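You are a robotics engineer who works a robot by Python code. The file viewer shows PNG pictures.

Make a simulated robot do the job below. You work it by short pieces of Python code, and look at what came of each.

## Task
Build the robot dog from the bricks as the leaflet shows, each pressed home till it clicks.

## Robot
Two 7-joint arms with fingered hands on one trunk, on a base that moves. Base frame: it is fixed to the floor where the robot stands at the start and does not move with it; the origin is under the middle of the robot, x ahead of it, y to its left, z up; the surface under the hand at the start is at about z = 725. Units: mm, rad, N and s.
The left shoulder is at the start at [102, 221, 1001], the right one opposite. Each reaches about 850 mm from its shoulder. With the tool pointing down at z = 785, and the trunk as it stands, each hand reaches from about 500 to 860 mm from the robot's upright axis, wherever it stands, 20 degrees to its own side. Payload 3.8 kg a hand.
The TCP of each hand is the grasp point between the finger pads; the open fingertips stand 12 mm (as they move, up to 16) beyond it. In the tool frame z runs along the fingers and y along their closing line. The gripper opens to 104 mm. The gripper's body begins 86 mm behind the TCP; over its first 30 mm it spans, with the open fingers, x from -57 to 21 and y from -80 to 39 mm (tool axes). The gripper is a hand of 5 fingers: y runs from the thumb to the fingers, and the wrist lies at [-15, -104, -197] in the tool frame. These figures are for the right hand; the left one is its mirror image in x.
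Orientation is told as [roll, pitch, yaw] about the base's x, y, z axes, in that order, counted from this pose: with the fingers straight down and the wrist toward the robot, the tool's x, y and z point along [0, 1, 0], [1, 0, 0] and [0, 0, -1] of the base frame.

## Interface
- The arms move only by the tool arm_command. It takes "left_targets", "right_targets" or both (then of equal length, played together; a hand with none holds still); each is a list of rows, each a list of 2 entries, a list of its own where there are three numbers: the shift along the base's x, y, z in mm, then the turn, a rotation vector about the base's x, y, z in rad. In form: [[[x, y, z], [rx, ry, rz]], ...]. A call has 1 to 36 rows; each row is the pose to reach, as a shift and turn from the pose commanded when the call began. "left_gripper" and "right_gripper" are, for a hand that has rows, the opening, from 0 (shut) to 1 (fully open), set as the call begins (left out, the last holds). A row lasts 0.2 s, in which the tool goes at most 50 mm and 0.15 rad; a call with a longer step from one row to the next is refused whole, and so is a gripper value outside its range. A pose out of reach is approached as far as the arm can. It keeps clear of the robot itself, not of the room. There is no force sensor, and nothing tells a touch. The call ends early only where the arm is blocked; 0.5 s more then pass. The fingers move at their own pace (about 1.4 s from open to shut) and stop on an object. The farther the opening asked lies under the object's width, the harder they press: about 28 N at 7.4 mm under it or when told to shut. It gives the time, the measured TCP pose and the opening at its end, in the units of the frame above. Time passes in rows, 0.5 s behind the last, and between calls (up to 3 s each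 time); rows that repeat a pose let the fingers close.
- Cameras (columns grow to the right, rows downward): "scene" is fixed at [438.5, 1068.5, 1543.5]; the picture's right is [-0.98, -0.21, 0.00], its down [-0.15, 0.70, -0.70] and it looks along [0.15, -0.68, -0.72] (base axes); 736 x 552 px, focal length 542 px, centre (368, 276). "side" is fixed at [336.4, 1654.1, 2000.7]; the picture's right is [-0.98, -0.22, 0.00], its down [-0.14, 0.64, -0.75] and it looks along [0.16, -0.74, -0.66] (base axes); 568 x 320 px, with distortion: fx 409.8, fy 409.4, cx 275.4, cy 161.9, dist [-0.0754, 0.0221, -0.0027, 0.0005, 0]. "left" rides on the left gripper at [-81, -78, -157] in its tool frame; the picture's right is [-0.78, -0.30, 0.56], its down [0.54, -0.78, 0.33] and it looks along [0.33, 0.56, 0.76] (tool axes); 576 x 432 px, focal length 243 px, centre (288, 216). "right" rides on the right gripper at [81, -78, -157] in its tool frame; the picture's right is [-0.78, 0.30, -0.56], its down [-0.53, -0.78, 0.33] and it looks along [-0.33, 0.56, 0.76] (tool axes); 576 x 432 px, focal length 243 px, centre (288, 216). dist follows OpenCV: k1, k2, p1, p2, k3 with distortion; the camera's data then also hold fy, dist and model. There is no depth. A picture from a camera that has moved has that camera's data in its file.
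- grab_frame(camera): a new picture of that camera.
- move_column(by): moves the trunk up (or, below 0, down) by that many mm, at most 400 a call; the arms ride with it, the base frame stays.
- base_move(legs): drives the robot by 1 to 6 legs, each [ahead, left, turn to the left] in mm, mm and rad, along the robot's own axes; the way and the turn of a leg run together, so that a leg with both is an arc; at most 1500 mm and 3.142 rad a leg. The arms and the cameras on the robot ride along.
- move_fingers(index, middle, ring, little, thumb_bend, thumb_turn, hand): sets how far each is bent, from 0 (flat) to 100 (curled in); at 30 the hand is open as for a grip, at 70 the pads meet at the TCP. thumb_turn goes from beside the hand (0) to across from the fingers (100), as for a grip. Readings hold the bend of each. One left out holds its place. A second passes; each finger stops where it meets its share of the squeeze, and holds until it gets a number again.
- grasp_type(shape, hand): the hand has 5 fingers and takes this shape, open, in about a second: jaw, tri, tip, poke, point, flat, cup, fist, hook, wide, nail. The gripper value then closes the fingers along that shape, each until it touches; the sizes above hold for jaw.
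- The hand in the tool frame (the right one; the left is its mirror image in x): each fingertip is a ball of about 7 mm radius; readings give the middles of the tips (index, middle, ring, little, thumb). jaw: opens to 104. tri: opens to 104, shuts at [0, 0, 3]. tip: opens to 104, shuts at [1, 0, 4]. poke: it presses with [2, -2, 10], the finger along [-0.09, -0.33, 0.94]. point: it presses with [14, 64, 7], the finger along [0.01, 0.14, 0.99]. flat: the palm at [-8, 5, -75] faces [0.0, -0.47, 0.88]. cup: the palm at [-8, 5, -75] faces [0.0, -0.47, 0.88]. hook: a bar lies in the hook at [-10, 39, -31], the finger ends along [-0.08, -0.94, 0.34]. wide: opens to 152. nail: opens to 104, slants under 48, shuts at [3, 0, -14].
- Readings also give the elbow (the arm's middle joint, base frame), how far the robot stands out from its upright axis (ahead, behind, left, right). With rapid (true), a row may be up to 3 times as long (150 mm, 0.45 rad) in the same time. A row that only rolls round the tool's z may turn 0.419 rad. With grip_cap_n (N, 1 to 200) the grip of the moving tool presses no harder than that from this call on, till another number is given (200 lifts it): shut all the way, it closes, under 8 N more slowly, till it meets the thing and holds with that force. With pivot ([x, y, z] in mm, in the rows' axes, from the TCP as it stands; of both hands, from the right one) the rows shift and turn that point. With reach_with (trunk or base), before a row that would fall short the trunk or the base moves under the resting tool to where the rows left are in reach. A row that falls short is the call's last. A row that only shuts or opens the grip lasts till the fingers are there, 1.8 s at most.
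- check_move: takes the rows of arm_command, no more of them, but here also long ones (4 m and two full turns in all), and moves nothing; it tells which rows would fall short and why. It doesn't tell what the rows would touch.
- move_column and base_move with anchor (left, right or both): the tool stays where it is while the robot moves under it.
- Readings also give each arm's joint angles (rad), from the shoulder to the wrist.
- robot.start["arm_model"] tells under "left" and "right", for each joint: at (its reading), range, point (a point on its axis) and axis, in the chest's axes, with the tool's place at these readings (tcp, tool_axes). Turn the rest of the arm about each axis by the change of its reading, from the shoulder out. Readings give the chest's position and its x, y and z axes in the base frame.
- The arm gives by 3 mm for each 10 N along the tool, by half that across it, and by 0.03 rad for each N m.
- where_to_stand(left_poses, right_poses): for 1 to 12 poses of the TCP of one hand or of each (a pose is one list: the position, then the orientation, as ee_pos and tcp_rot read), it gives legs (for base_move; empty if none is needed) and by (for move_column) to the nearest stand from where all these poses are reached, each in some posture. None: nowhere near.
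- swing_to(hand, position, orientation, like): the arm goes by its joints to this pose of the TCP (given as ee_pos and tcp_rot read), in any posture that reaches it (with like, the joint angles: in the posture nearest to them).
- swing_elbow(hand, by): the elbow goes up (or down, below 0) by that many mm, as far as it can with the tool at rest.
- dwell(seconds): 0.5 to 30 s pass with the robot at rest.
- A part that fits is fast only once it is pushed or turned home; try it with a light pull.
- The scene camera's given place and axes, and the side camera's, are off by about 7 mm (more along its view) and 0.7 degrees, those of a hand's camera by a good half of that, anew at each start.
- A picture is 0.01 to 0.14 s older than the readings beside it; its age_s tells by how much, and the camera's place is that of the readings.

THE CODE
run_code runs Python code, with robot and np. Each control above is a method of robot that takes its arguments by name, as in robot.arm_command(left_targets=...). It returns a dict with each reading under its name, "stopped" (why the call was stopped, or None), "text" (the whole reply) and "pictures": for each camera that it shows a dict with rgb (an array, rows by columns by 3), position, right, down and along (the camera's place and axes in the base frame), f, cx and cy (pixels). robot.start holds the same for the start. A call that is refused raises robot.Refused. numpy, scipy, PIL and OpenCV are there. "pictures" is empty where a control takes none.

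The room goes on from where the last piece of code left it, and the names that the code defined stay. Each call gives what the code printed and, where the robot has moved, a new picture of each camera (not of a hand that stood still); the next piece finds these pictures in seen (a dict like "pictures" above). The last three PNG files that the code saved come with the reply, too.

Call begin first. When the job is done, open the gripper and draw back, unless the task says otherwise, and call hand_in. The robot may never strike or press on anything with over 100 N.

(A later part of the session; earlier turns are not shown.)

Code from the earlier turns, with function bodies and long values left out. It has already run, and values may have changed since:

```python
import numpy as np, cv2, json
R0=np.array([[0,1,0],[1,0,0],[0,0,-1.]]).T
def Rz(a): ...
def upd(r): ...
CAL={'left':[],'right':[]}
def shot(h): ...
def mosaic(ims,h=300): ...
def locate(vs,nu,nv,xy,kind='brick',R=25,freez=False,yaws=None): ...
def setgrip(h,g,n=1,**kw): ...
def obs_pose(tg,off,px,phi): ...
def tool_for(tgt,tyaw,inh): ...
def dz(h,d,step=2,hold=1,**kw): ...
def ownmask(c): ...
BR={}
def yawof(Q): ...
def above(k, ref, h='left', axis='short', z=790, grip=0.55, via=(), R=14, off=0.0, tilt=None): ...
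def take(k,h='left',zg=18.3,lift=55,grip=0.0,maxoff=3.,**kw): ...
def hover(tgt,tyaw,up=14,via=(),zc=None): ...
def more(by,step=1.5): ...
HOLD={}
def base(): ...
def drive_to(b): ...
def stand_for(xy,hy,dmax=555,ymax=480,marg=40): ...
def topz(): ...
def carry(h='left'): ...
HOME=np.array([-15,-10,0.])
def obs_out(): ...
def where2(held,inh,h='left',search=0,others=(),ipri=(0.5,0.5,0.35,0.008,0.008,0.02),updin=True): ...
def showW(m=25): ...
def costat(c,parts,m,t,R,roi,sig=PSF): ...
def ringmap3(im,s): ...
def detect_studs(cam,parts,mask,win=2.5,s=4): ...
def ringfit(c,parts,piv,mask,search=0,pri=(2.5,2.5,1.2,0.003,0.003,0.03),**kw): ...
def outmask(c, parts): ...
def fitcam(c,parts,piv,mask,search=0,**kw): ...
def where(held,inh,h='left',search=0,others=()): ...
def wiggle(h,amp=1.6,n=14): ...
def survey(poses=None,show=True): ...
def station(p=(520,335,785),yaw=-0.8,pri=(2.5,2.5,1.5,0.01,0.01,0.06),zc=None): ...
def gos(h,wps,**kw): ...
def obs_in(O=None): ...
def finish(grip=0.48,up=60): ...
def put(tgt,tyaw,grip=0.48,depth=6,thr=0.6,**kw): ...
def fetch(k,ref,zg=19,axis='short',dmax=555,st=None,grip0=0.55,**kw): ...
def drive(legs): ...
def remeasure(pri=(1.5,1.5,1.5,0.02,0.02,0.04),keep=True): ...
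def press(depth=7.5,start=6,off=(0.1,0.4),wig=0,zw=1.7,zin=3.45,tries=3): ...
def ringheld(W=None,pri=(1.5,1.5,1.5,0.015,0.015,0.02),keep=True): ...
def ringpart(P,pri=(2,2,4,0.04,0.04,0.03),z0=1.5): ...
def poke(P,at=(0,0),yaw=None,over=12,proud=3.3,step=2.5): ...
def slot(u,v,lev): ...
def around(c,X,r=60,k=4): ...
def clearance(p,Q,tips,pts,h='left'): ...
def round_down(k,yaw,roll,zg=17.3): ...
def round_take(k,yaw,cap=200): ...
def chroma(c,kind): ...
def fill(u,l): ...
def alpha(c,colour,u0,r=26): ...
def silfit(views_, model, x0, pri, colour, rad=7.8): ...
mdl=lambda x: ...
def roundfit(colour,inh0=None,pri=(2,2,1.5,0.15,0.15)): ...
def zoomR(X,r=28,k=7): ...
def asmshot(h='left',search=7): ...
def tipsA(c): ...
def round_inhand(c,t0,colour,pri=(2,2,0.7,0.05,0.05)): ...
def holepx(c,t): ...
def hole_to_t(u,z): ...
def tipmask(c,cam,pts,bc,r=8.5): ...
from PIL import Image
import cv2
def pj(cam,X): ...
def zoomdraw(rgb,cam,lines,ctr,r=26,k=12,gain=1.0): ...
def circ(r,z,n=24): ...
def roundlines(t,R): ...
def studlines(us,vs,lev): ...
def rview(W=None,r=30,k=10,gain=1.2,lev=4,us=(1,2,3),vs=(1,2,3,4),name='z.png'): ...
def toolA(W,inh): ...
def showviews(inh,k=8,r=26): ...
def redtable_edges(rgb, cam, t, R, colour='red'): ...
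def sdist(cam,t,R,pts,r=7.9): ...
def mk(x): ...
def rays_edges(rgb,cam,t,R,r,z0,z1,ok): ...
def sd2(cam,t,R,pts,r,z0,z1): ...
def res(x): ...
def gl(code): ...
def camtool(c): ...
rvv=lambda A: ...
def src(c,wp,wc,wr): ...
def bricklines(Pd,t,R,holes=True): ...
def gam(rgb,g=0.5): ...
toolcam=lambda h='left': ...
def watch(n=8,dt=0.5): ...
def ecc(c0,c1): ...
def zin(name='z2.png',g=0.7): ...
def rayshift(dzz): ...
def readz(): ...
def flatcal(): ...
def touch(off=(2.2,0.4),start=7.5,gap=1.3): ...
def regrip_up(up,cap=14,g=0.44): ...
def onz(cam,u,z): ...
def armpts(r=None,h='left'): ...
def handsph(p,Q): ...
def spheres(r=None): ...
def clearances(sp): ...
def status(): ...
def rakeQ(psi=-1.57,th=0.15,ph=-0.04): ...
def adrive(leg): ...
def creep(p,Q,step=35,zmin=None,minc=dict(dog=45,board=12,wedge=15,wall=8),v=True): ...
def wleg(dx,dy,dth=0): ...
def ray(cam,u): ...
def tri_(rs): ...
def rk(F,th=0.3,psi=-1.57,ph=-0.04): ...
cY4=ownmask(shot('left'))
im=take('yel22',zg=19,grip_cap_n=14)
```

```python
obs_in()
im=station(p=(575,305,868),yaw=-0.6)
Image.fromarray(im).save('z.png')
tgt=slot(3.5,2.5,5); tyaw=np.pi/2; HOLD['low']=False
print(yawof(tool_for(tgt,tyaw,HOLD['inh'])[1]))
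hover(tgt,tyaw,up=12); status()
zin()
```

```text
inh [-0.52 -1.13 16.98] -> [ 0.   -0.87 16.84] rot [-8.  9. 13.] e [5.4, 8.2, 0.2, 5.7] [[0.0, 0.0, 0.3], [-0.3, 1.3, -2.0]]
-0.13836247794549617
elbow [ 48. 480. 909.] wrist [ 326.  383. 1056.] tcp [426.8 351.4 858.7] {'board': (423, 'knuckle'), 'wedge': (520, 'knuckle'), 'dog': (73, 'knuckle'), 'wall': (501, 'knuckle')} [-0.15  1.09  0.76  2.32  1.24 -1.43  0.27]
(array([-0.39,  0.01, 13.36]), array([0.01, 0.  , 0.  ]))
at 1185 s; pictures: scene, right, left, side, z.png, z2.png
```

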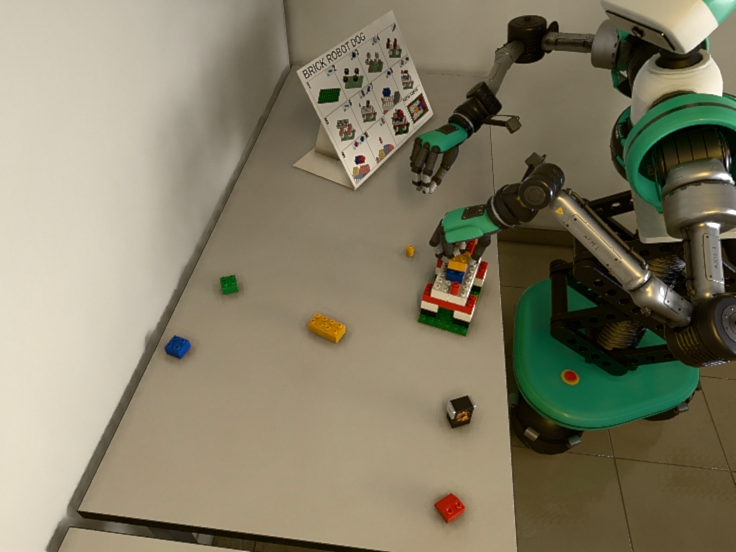

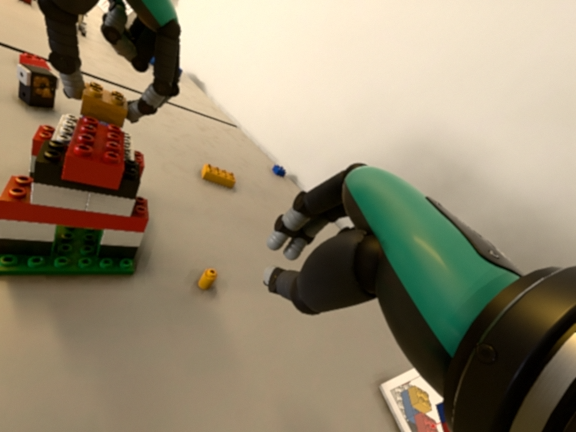

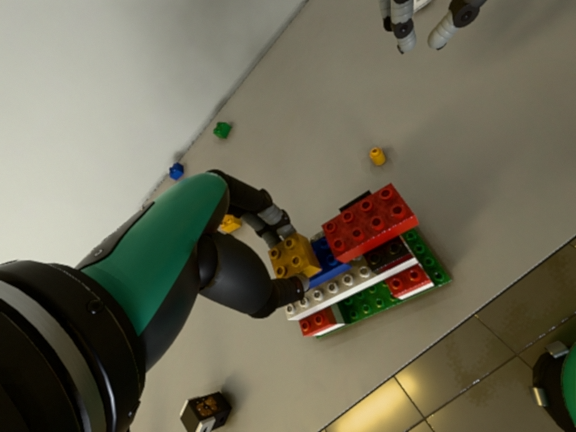

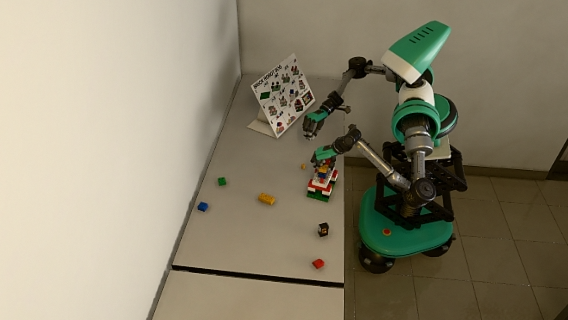

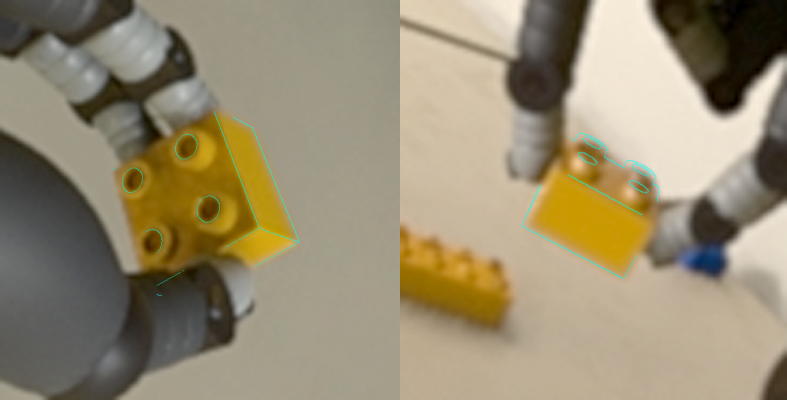

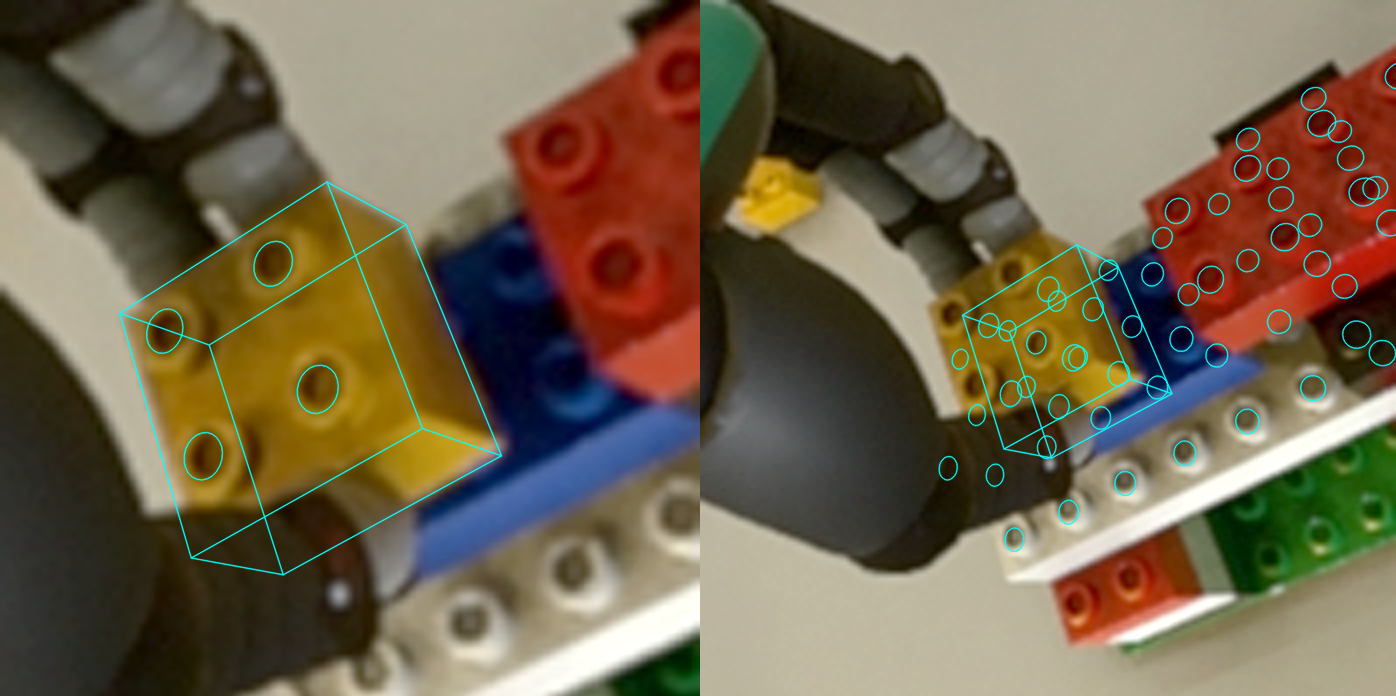

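```python
touch(off=(2.2,-2.0))
flatcal()
dz('left',6,step=3); HOLD['low']=False
d=press(depth=0)
zin()
```

```text
servo (-2.6 2.0 5.9|5 3 1) (-0.7 0.6 -0.7|5 3 1) (-0.4 -0.2 0.0|5 3 1)
touch 6.3:5.8 5.1:4.1 3.9:3.7 2.7:3.1 1.5:2.9 [ 1.73 -1.94  2.89]
 rings n 2 dx [-0.53 -0.26 -0.  ] [ 0. -0.  3.] rms 0.01 inh [-0.76 -1.91 15.88]
flatcal [ 2.52 -2.97  3.85] [-0.  0.  5.] [-0.76 -1.91 15.88]
 servo (-0.5 0.7 1.3|-2 -1 5) (0.1 -0.4 -0.3|-2 -2 3) (0.0 -0.5 -0.2|-2 -1 4) (0.0 -0.4 -0.2|-2 -1 4)
cmd:actual 3.8:3.8 1.7:2.8 | last [0.45 0.22 2.8 ] [-1.  1.  4.]
cmd:actual 0.0:2.5 | last [0.45 0.24 2.55] [1. 1. 3.]
(array([0.44, 0.27, 2.52]), array([0., 0., 0.]))
at 1196 s; pictures: scene, left, side, z2.png
```

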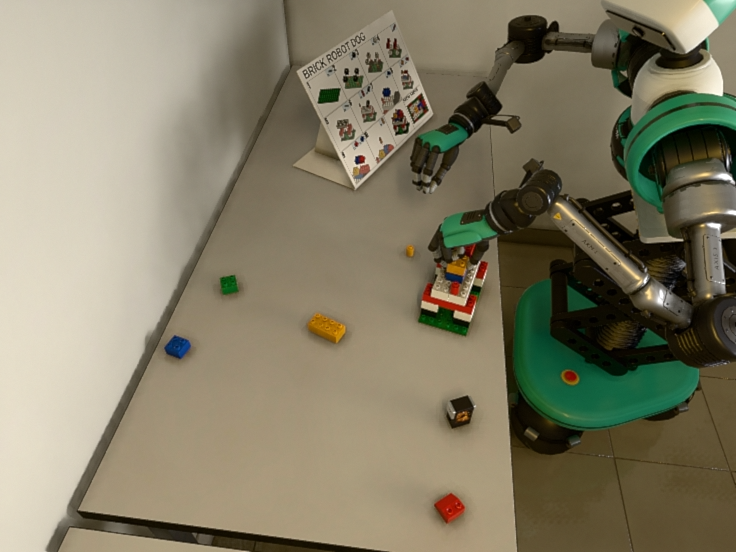

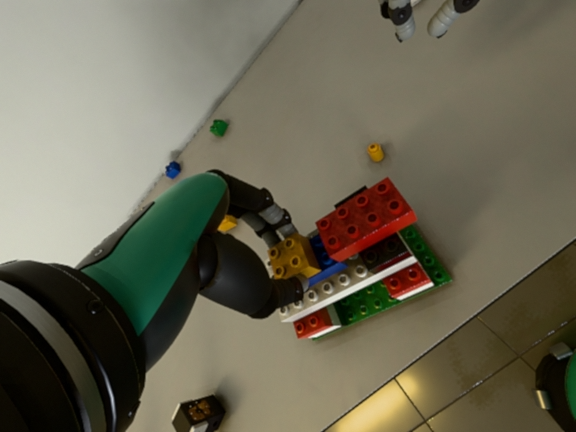

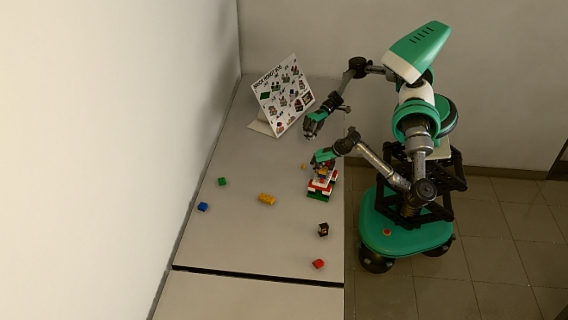

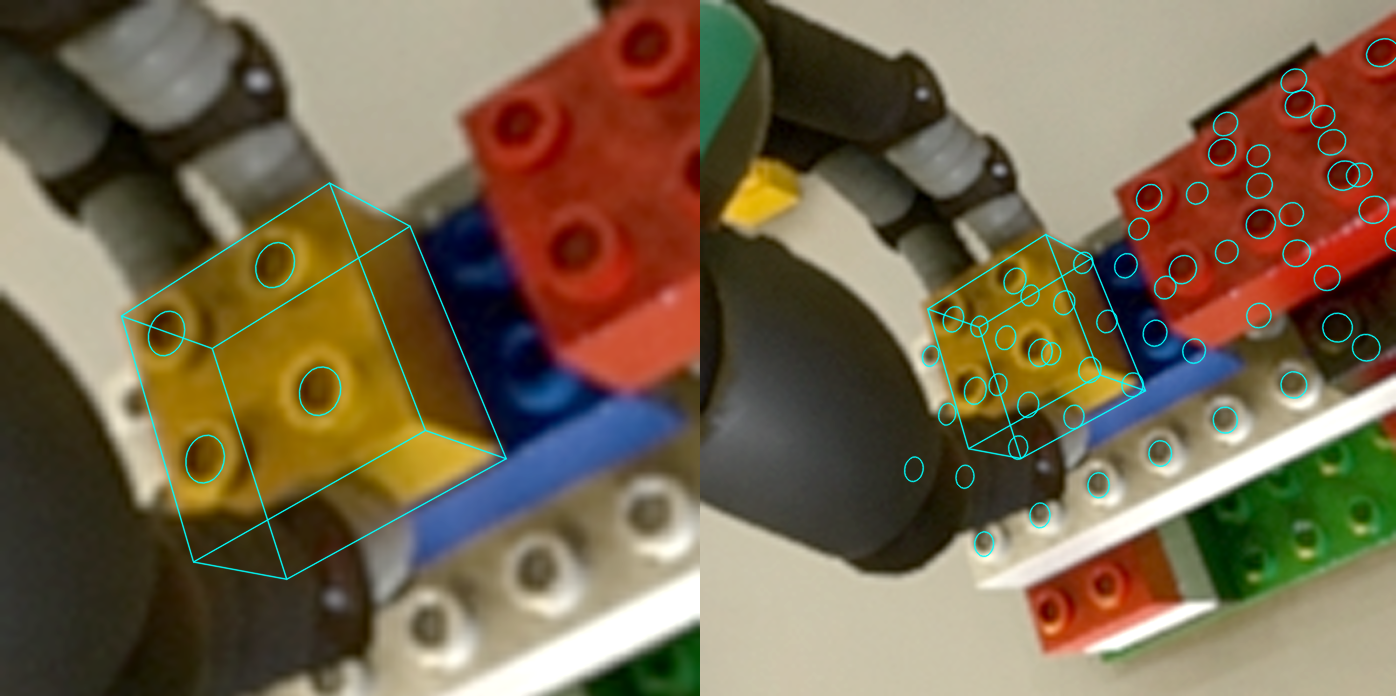

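```python
r=setgrip('left',0.0,2,grip_cap_n=22)
d=more(7.5)
if d[2]<-0.5:
    im=finish(0.46,60); Image.fromarray(im).save('z.png')
else: zin()
```

```text
cmd:actual -1.5:2.0 -3.0:1.6 -4.5:-0.2 -6.0:-1.2 -7.5:-1.5 | last [ 0.67  0.17 -1.51] [1. 1. 0.]
placed: off [ 0.43  0.44 -0.44] rot [  7. -16.   5.] sd [0.09 0.07 0.05] e [0.2, 5.5] ASM [422.24 335.86] -1.717 [[0.0, 0.0, -0.2], [1.0, 0.6, -1.5]]
at 1203 s; pictures: scene, left, side, z.png
```

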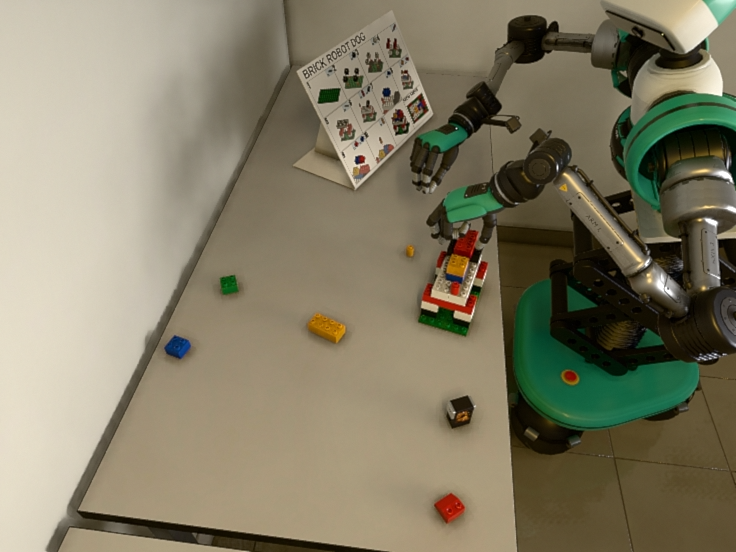

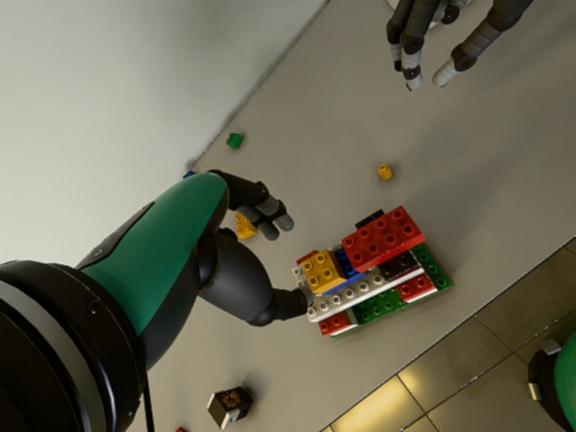

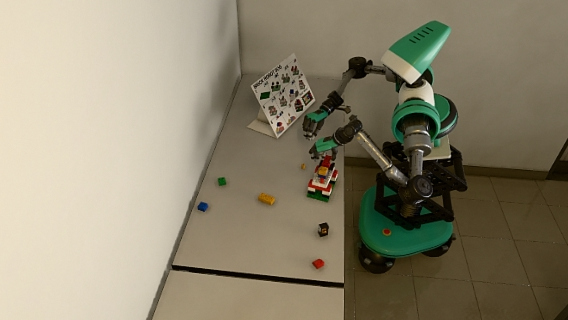

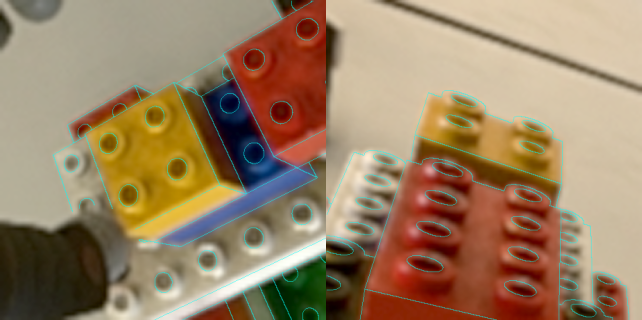

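```python
def plane(cam,u1,u2):
    p_,d1=ray(cam,u1); _,d2=ray(cam,u2); n_=np.cross(d1,d2); return n_/np.linalg.norm(n_),p_
sc2=robot.grab_frame(camera='scene')['pictures']['scene']
Image.fromarray(np.hstack([cv2.resize(gam(sc2['rgb'][0:110,250:330],0.9),None,fx=7,fy=7,interpolation=cv2.INTER_CUBIC),cv2.resize(gam(sc2['rgb'][442:552,20:130],0.7),None,fx=7,fy=7,interpolation=cv2.INTER_CUBIC)])).save('s.png')
Image.fromarray(cv2.resize(gam(cY4['rgb'][0:220,60:360],0.7),None,fx=4,fy=4,interpolation=cv2.INTER_CUBIC)).save('l.png')
cb=BR['blk24']['c']
Image.fromarray(cv2.resize(gam(cb['rgb'][300:432,190:330],0.7),None,fx=6,fy=6,interpolation=cv2.INTER_CUBIC)).save('z.png')
for u in [(245,5),(244,100),(242,170),(240.5,386)]: print(onz(cb['cam'],u,724))
print([k_ for k_ in CAL] if isinstance(CAL,dict) else type(CAL))
```

```text
[991.55 110.6  724.  ]
[955.89 440.85 724.  ]
[941.9  594.99 724.  ]
[910.19 870.62 724.  ]
['left', 'right']
at 1203 s; pictures: s.png, l.png, z.png
```

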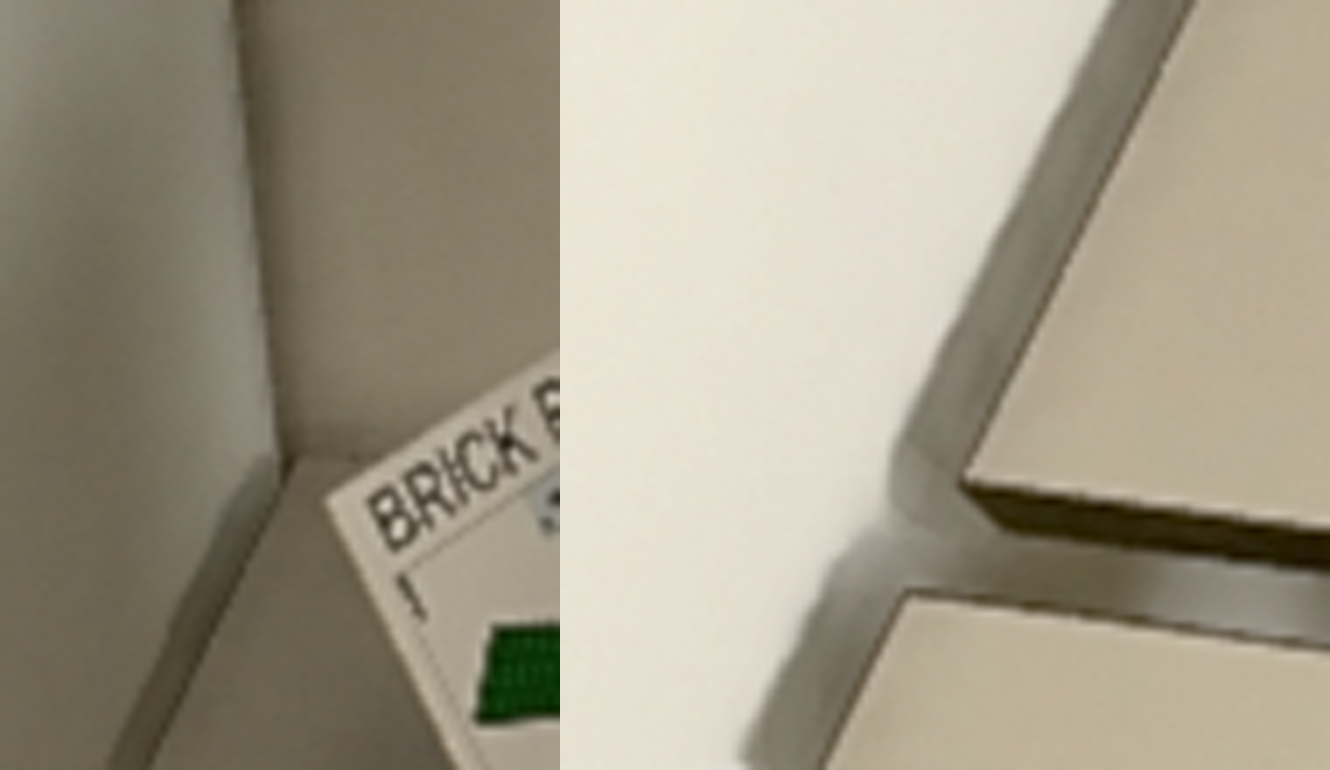

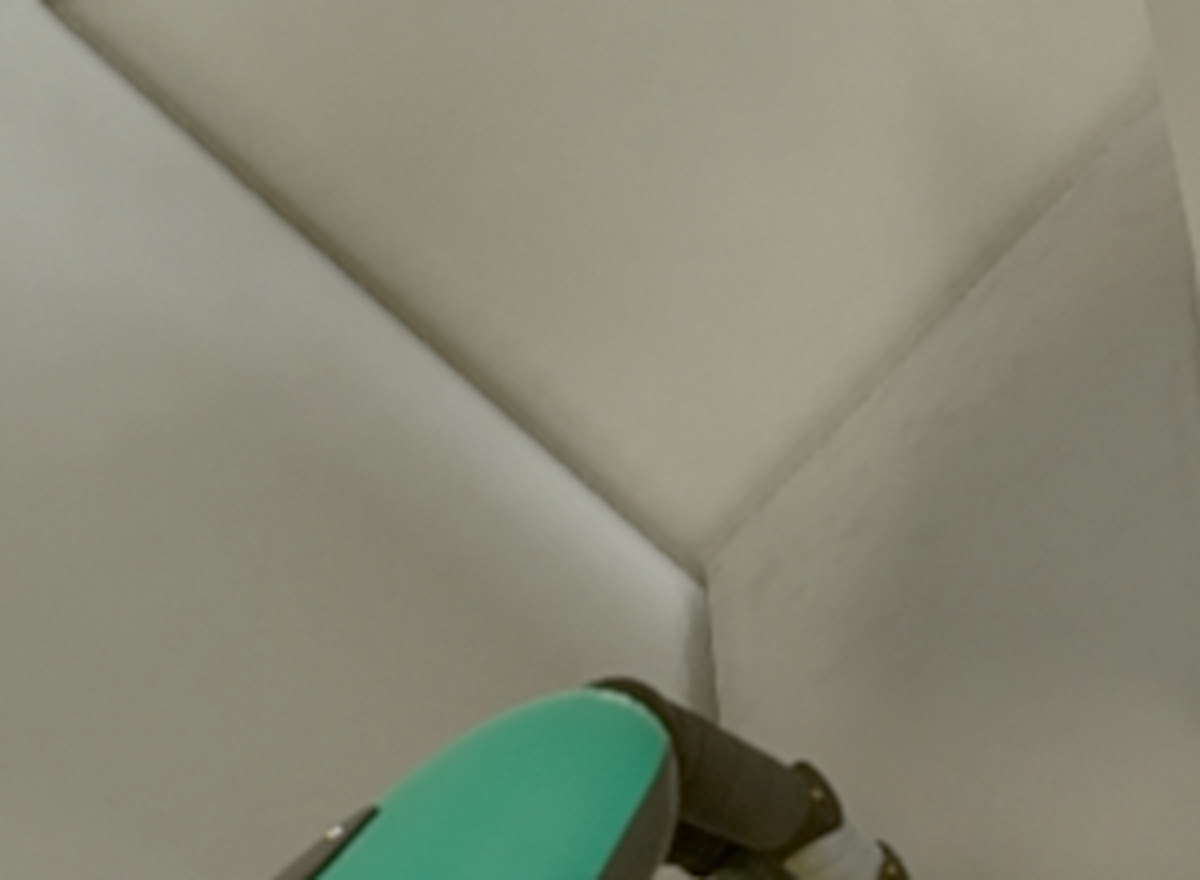

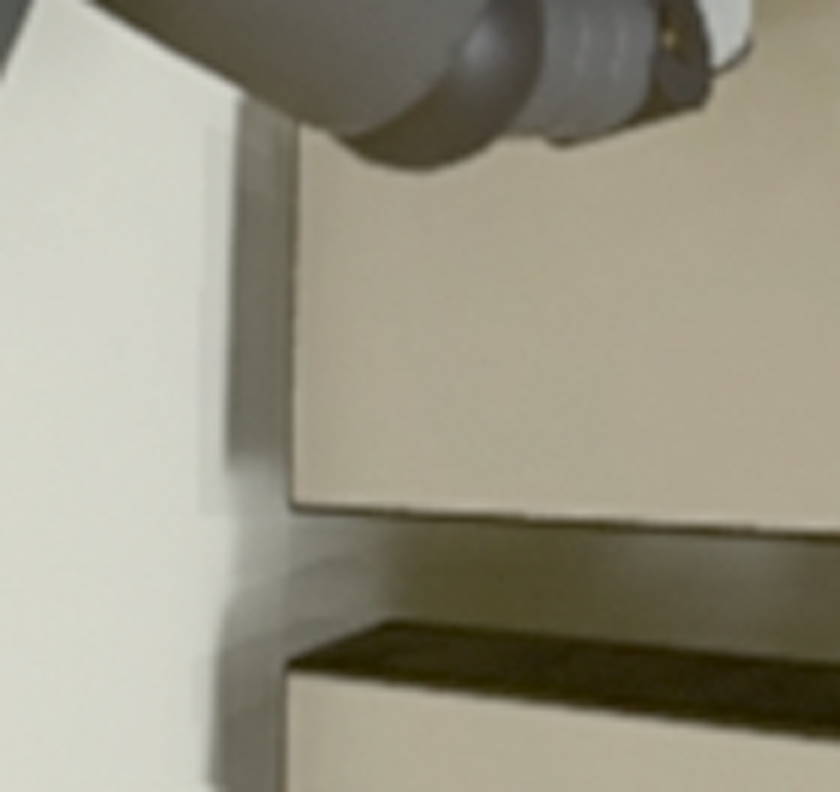

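```python
a_=onz(cb['cam'],(238.5,360),724); b_=onz(cb['cam'],(227.8,360),724); c_=onz(cb['cam'],(223,360),724); print(a_,b_,c_)
print(stand_for(BR['blue22']['xy'],-0.16))
obs_out(); carry(); status()
drive_to((49,320,-0.75)); status()
creep([850,560,850],Rz(-0.3)@R0,step=48,zmin=960,v=False); status()
```

```text
[916.08 847.59 724.  ] [932.39 849.12 724.  ] [940.02 849.84 724.  ]
(np.float64(857.0814599560537), array([ 47.36, 340.  ,  -0.75]), np.float64(554.5124255602385))
elbow [ 78. 494. 955.] wrist [ 358.  444. 1121.] tcp [448.5 390.4 922.3] {'board': (463, 'knuckle'), 'wedge': (550, 'knuckle'), 'dog': (133, 'little'), 'wall': (469, 'knuckle')} [ 0.02  1.26  0.75  2.03  1.56 -1.46 -0.1 ]
base [-16.6  324.5   -0.76] clear 106 None
base [ 54.6  322.7   -0.76] clear 35 None
elbow [469. 623. 955.] wrist [ 639.  394. 1121.] tcp [667.8 292.7 921.9] {'board': (280, 'knuckle'), 'wedge': (363, 'knuckle'), 'dog': (142, 'upper'), 'wall': (250, 'knuckle')} [ 0.02  1.26  0.75  2.03  1.56 -1.46 -0.1 ]
elbow [437. 655. 977.] wrist [ 755.  606. 1047.] tcp [848.9 559.3 849.5] {'board': (483, 'cam'), 'wedge': (575, 'cam'), 'dog': (158, 'upper'), 'wall': (57, 'knuckle')} [-0.56  1.25  1.18  1.36  1.34 -1.17 -0.06]
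at 1222 s; pictures: scene, right, left, side
```

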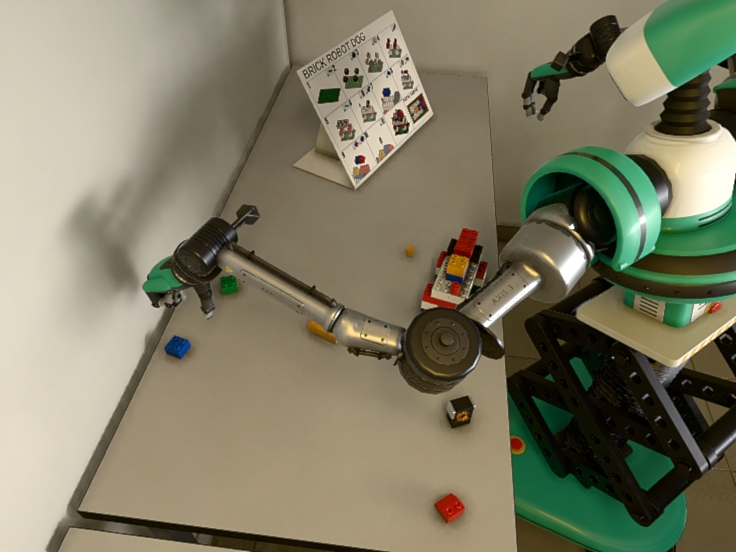

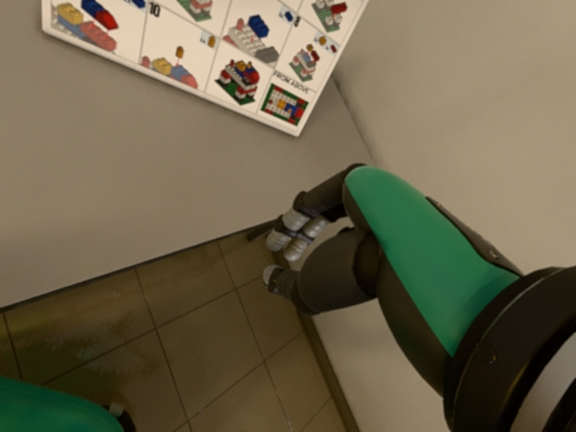

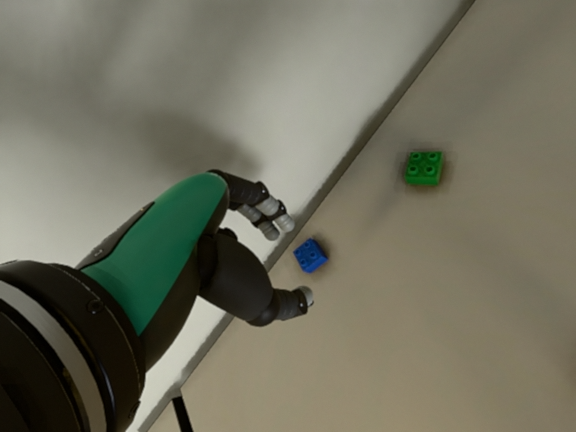

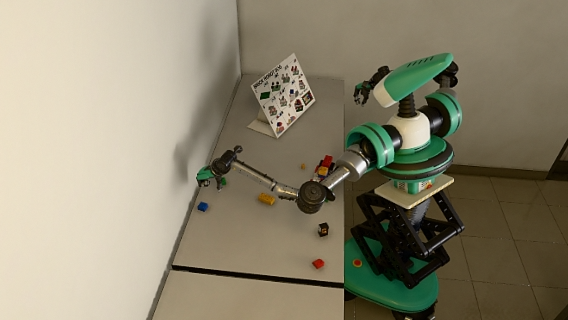

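```python
c1=ownmask(shot('left'))
x,sd,m,e=locate([c1],2,2,BR['blue22']['xy'],'brick',R=8); print(x,e, onz(c1['cam'],(300,229.5),724))
BR['blue22']['xy']=x[:2].copy(); BR['blue22']['yaw']=x[2]
m=above('blue22',-0.16,grip=0.45); status()
Image.fromarray(mosaic([m],400)).save('z.png')
```

```text
[898.55 571.58   1.41 724.   743.2 ] [5.6] [945.24 560.86 724.  ]
blue22 seen [898.48 571.4    1.4 ] moved [-0.07 -0.19] [4.8]
elbow [ 470.  632. 1003.] wrist [798. 602. 987.] tcp [898.5 569.6 789.9] {'board': (467, 'cam'), 'wedge': (562, 'cam'), 'dog': (157, 'upper'), 'wall': (12, 'knuckle')} [-0.59  1.43  0.88  1.1   1.48 -0.88  0.02]
at 1225 s; pictures: scene, left, side, z.png
```

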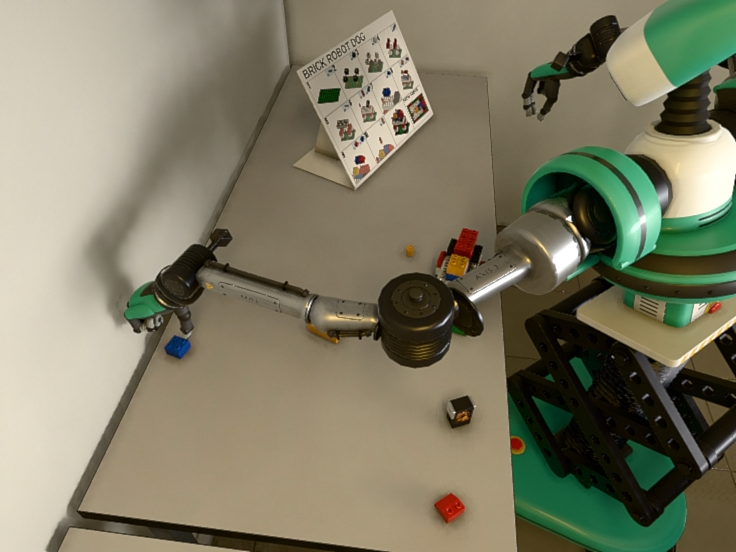

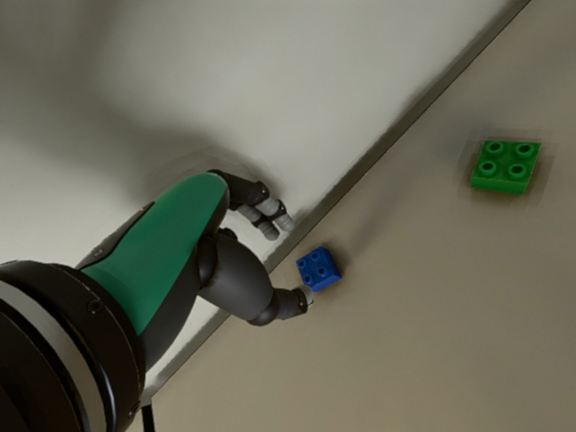

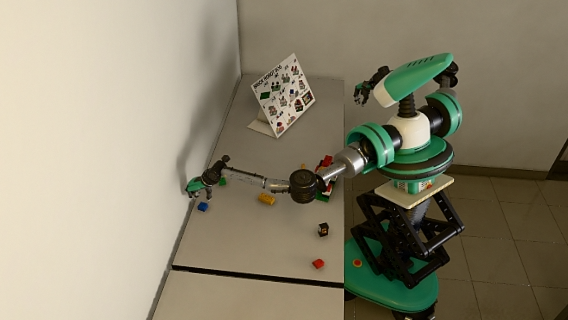

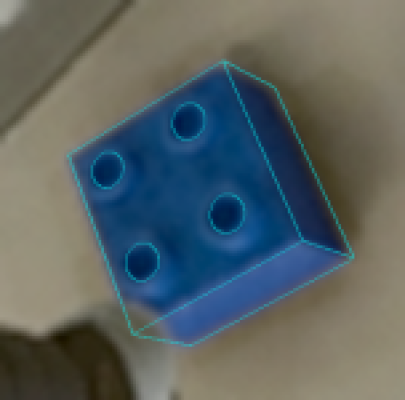

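```python
im=take('blue22',zg=19,grip_cap_n=14); status()
Image.fromarray(im).save('z.png')
creep([820,520,910],Rz(-0.5)@R0,step=48,zmin=980,v=False); status()
drive([wleg(-66,0)]); drive([[0,0,-base()[2]]]); status()
drive_to(HOME); status()
creep([575,345,890],Rz(-0.6)@R0,step=48,zmin=980,v=False); status()
```

```text
before closing [ 0.33 -0.75 17.94] yaw -0.005 [3.2]
closed 26.3 [-7.7, 19.7, 3.4] [9.0, 20.1, 4.2] [0.2, -21.0, 3.4]
in hand [ 0.64 -0.41 16.84] rot mrad [-11.   4. -26.] sd [0.24 0.28 0.57] [8. 8. 7.] e [4.0]
elbow [ 470.  632. 1001.] wrist [798. 604. 995.] tcp [899.3 572.5 797.7] {'board': (471, 'cam'), 'wedge': (566, 'cam'), 'dog': (156, 'upper'), 'wall': (11, 'knuckle')} [-0.54  1.42  0.87  1.1   1.46 -0.91  0.01]
elbow [439. 654. 984.] wrist [ 735.  583. 1109.] tcp [819.5 519.6 910.1] {'board': (482, 'knuckle'), 'wedge': (569, 'cam'), 'dog': (159, 'upper'), 'wall': (85, 'knuckle')} [-0.55  1.27  1.31  1.47  1.41 -1.35 -0.17]
base [-16.8  316.    -0.76] clear 106 None
base [-16.3  320.4   -0.01] clear 125 None
elbow [ 47. 825. 983.] wrist [ 312.  974. 1109.] tcp [417.1 985.4 910.6] {'board': (788, 'upper'), 'wedge': (885, 'upper'), 'dog': (342, 'upper'), 'wall': (462, 'knuckle')} [-0.55  1.27  1.31  1.47  1.42 -1.35 -0.16]
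base [-12.5 -10.    0. ] clear 149 None
elbow [ 38. 497. 982.] wrist [ 300.  651. 1107.] tcp [404.4 663.9 909.6] {'board': (648, 'upper'), 'wedge': (717, 'upper'), 'dog': (269, 'cam'), 'wall': (500, 'knuckle')} [-0.55  1.27  1.31  1.47  1.42 -1.35 -0.16]
elbow [ 176.  483. 1080.] wrist [ 498.  417. 1089.] tcp [576.5 344.4 889.7] {'board': (349, 'knuckle'), 'wedge': (439, 'knuckle'), 'dog': (149, 'palm'), 'wall': (339, 'knuckle')} [-0.63  1.87  0.97  1.62  1.98 -0.97 -0.38]
at 1247 s; pictures: scene, right, left, side, z.png
```

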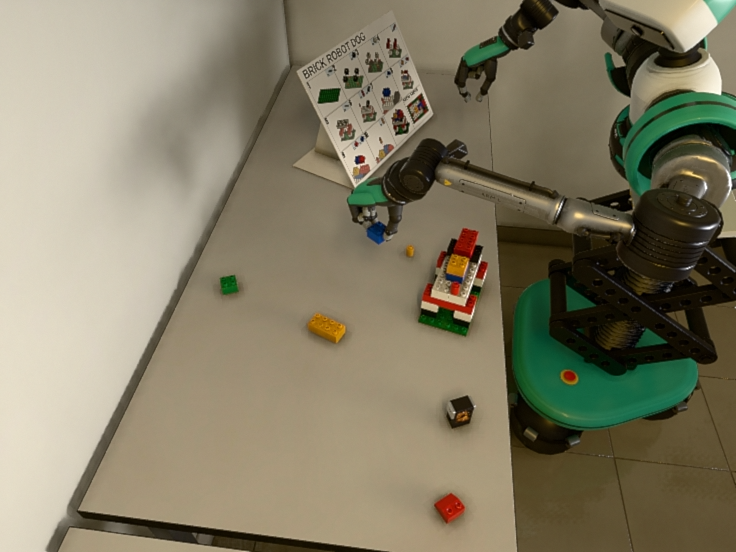

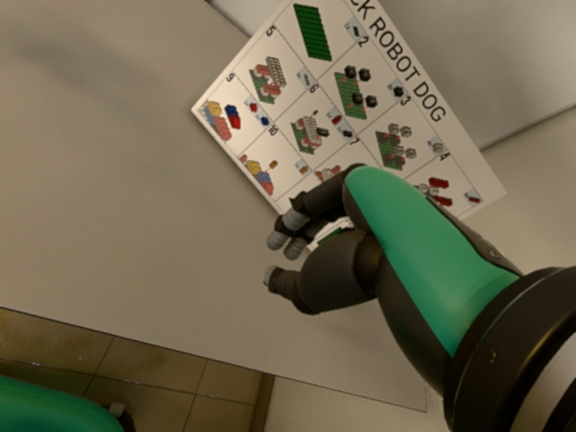

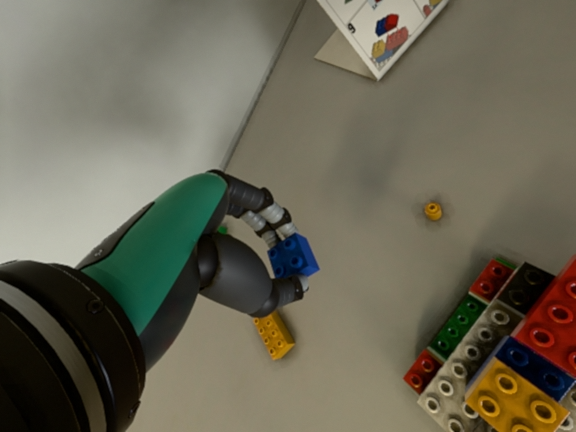

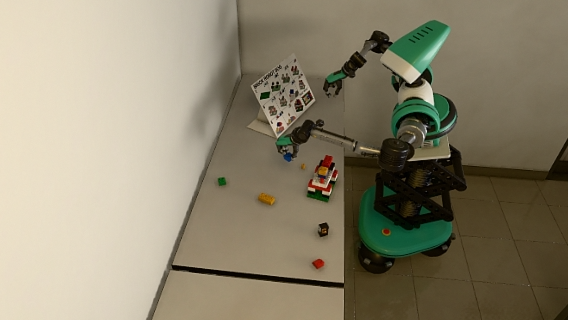

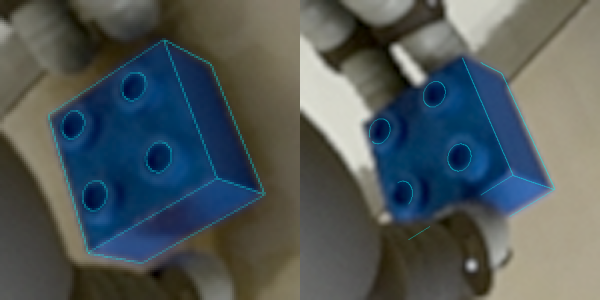

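```python
OBS=obs_pose((425,315,850),(-45,-245,125),(105,140),-0.15); print(OBS[0])
obs_in()
im=station(p=(575,305,885),yaw=-0.6)
Image.fromarray(im).save('z.png')
tgt=slot(6.5,2.5,6); tyaw=np.pi/2; HOLD['low']=False
print(tgt,yawof(tool_for(tgt,tyaw,HOLD['inh'])[1]))
hover(tgt,tyaw,up=12); status()
zin()
```

```text
[513.85 149.32 869.67]
inh [ 0.64 -0.41 16.84] -> [-0.01 -0.3  17.24] rot [-22.  -5. -52.] e [3.5, 10.0, 0.3, 5.9] [[0.0, 0.0, -1.2], [-0.5, -0.3, -1.8]]
[ 32.    0.  116.9] -0.20092318210180504
elbow [ 52. 498. 985.] wrist [ 324.  337. 1076.] tcp [418.  304.9 874.5] {'board': (402, 'knuckle'), 'wedge': (491, 'knuckle'), 'dog': (68, 'little'), 'wall': (509, 'knuckle')} [-0.53  1.32  1.06  2.4   1.36 -1.28  0.42]
(array([-0.91, -0.26, 11.79]), array([-0.  , -0.  , -0.01]))
at 1254 s; pictures: scene, right, left, side, z.png, z2.png
```

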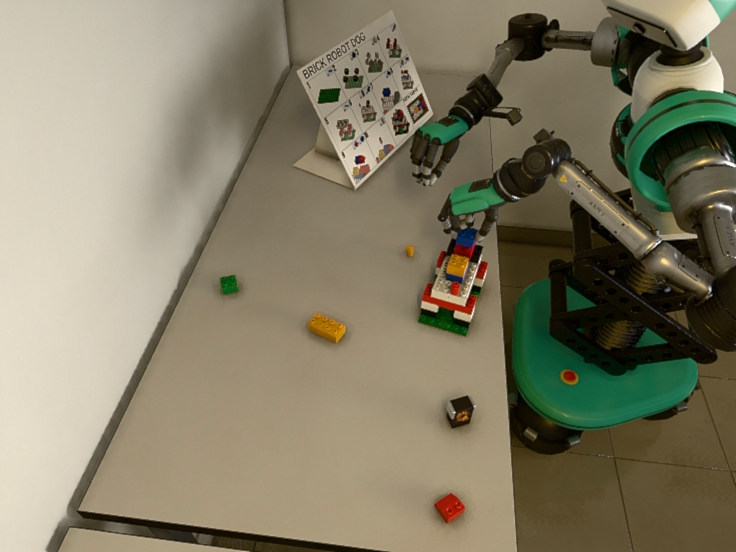

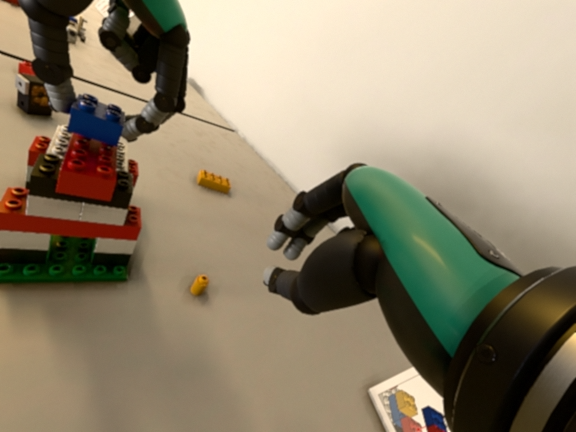

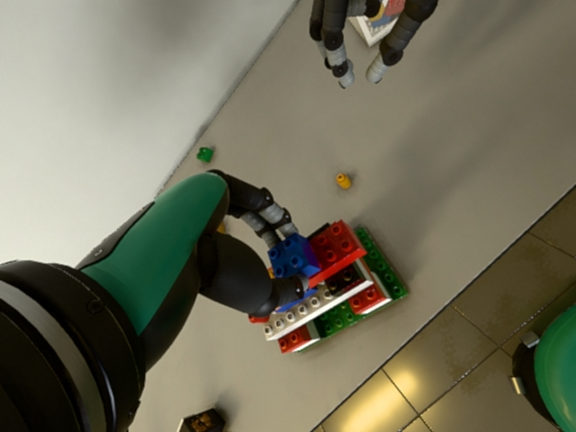

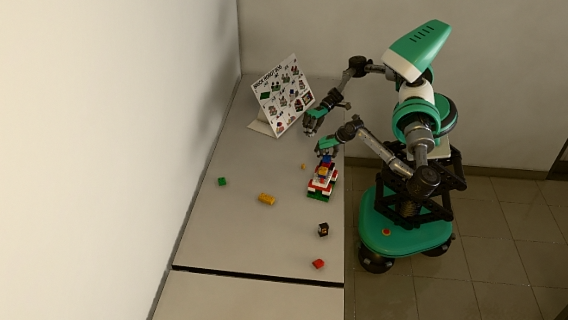

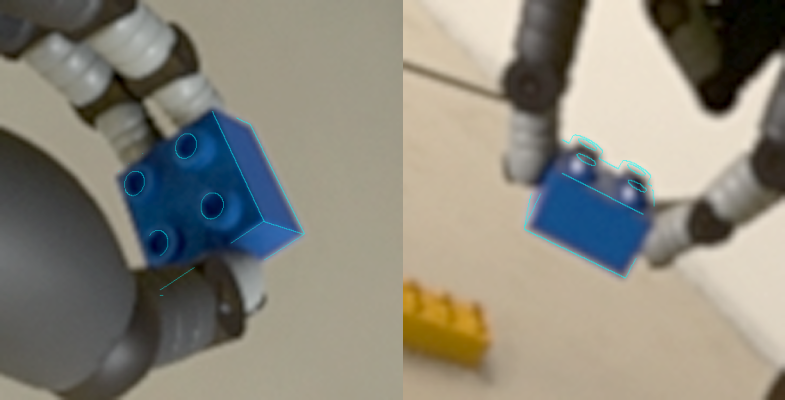

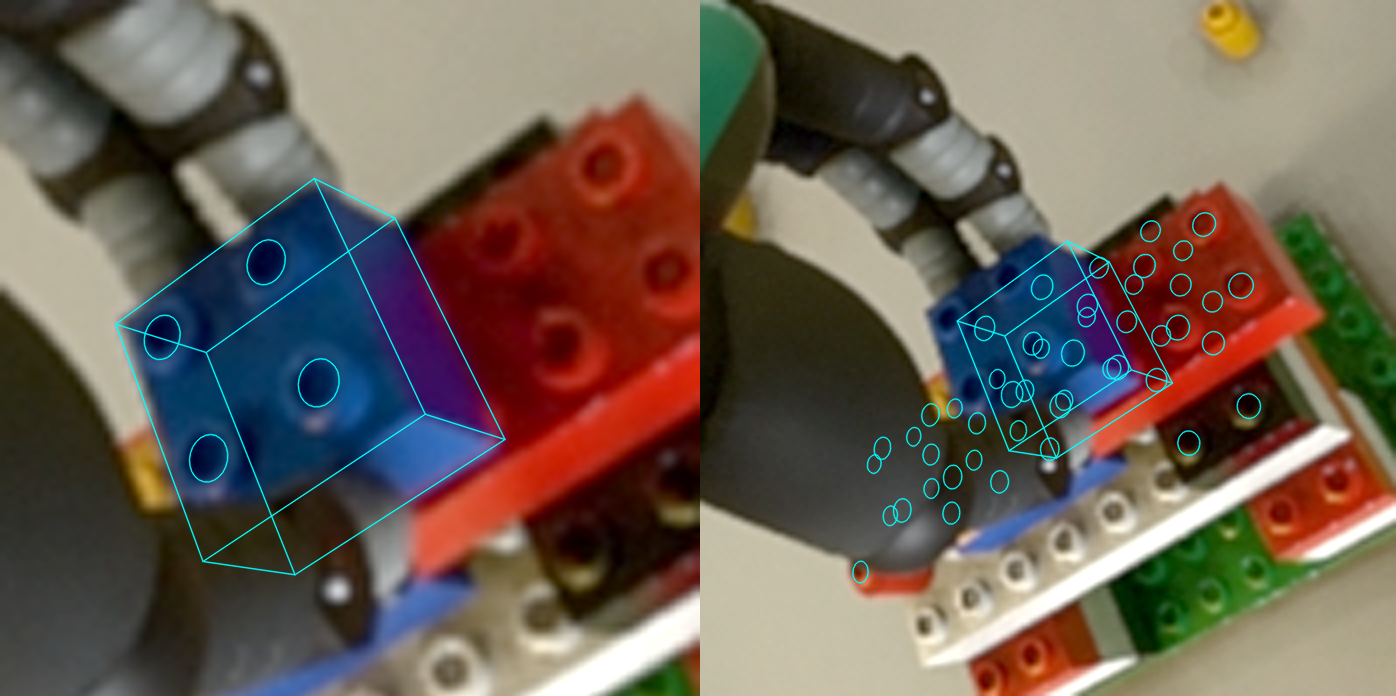

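```python
touch(off=(2.2,-2.0))
flatcal()
dz('left',6,step=3); HOLD['low']=False
d=press(depth=0)
zin()
```

```text
servo (-3.1 1.8 4.2|-2 -1 -5) (-0.6 -0.4 -0.4|-3 0 -4) (-0.1 0.4 -0.5|-2 0 -3)
touch 5.8:6.0 4.6:4.3 3.4:3.3 2.2:3.0 1.0:2.4 [ 1.46 -1.72  2.43]
 rings n 2 dx [-0.5   0.26 -0.  ] [ -0.   0. -32.] rms 0.04 inh [-0.56 -1.58 15.78]
flatcal [ 1.93 -2.99  3.87] [ -0.  -0. -38.] [-0.56 -1.58 15.78]
 servo (0.0 0.4 0.2|-1 1 -9) (0.0 0.3 0.0|-1 0 -9)
cmd:actual 3.9:3.6 1.7:2.9 | last [0.14 0.16 2.9 ] [  0.   1. -12.]
cmd:actual 0.0:2.0 | last [0.15 0.37 2.02] [  0.   1. -12.]
(array([0.16, 0.39, 2.08]), array([ 0.  ,  0.  , -0.01]))
at 1263 s; pictures: scene, left, side, z2.png
```

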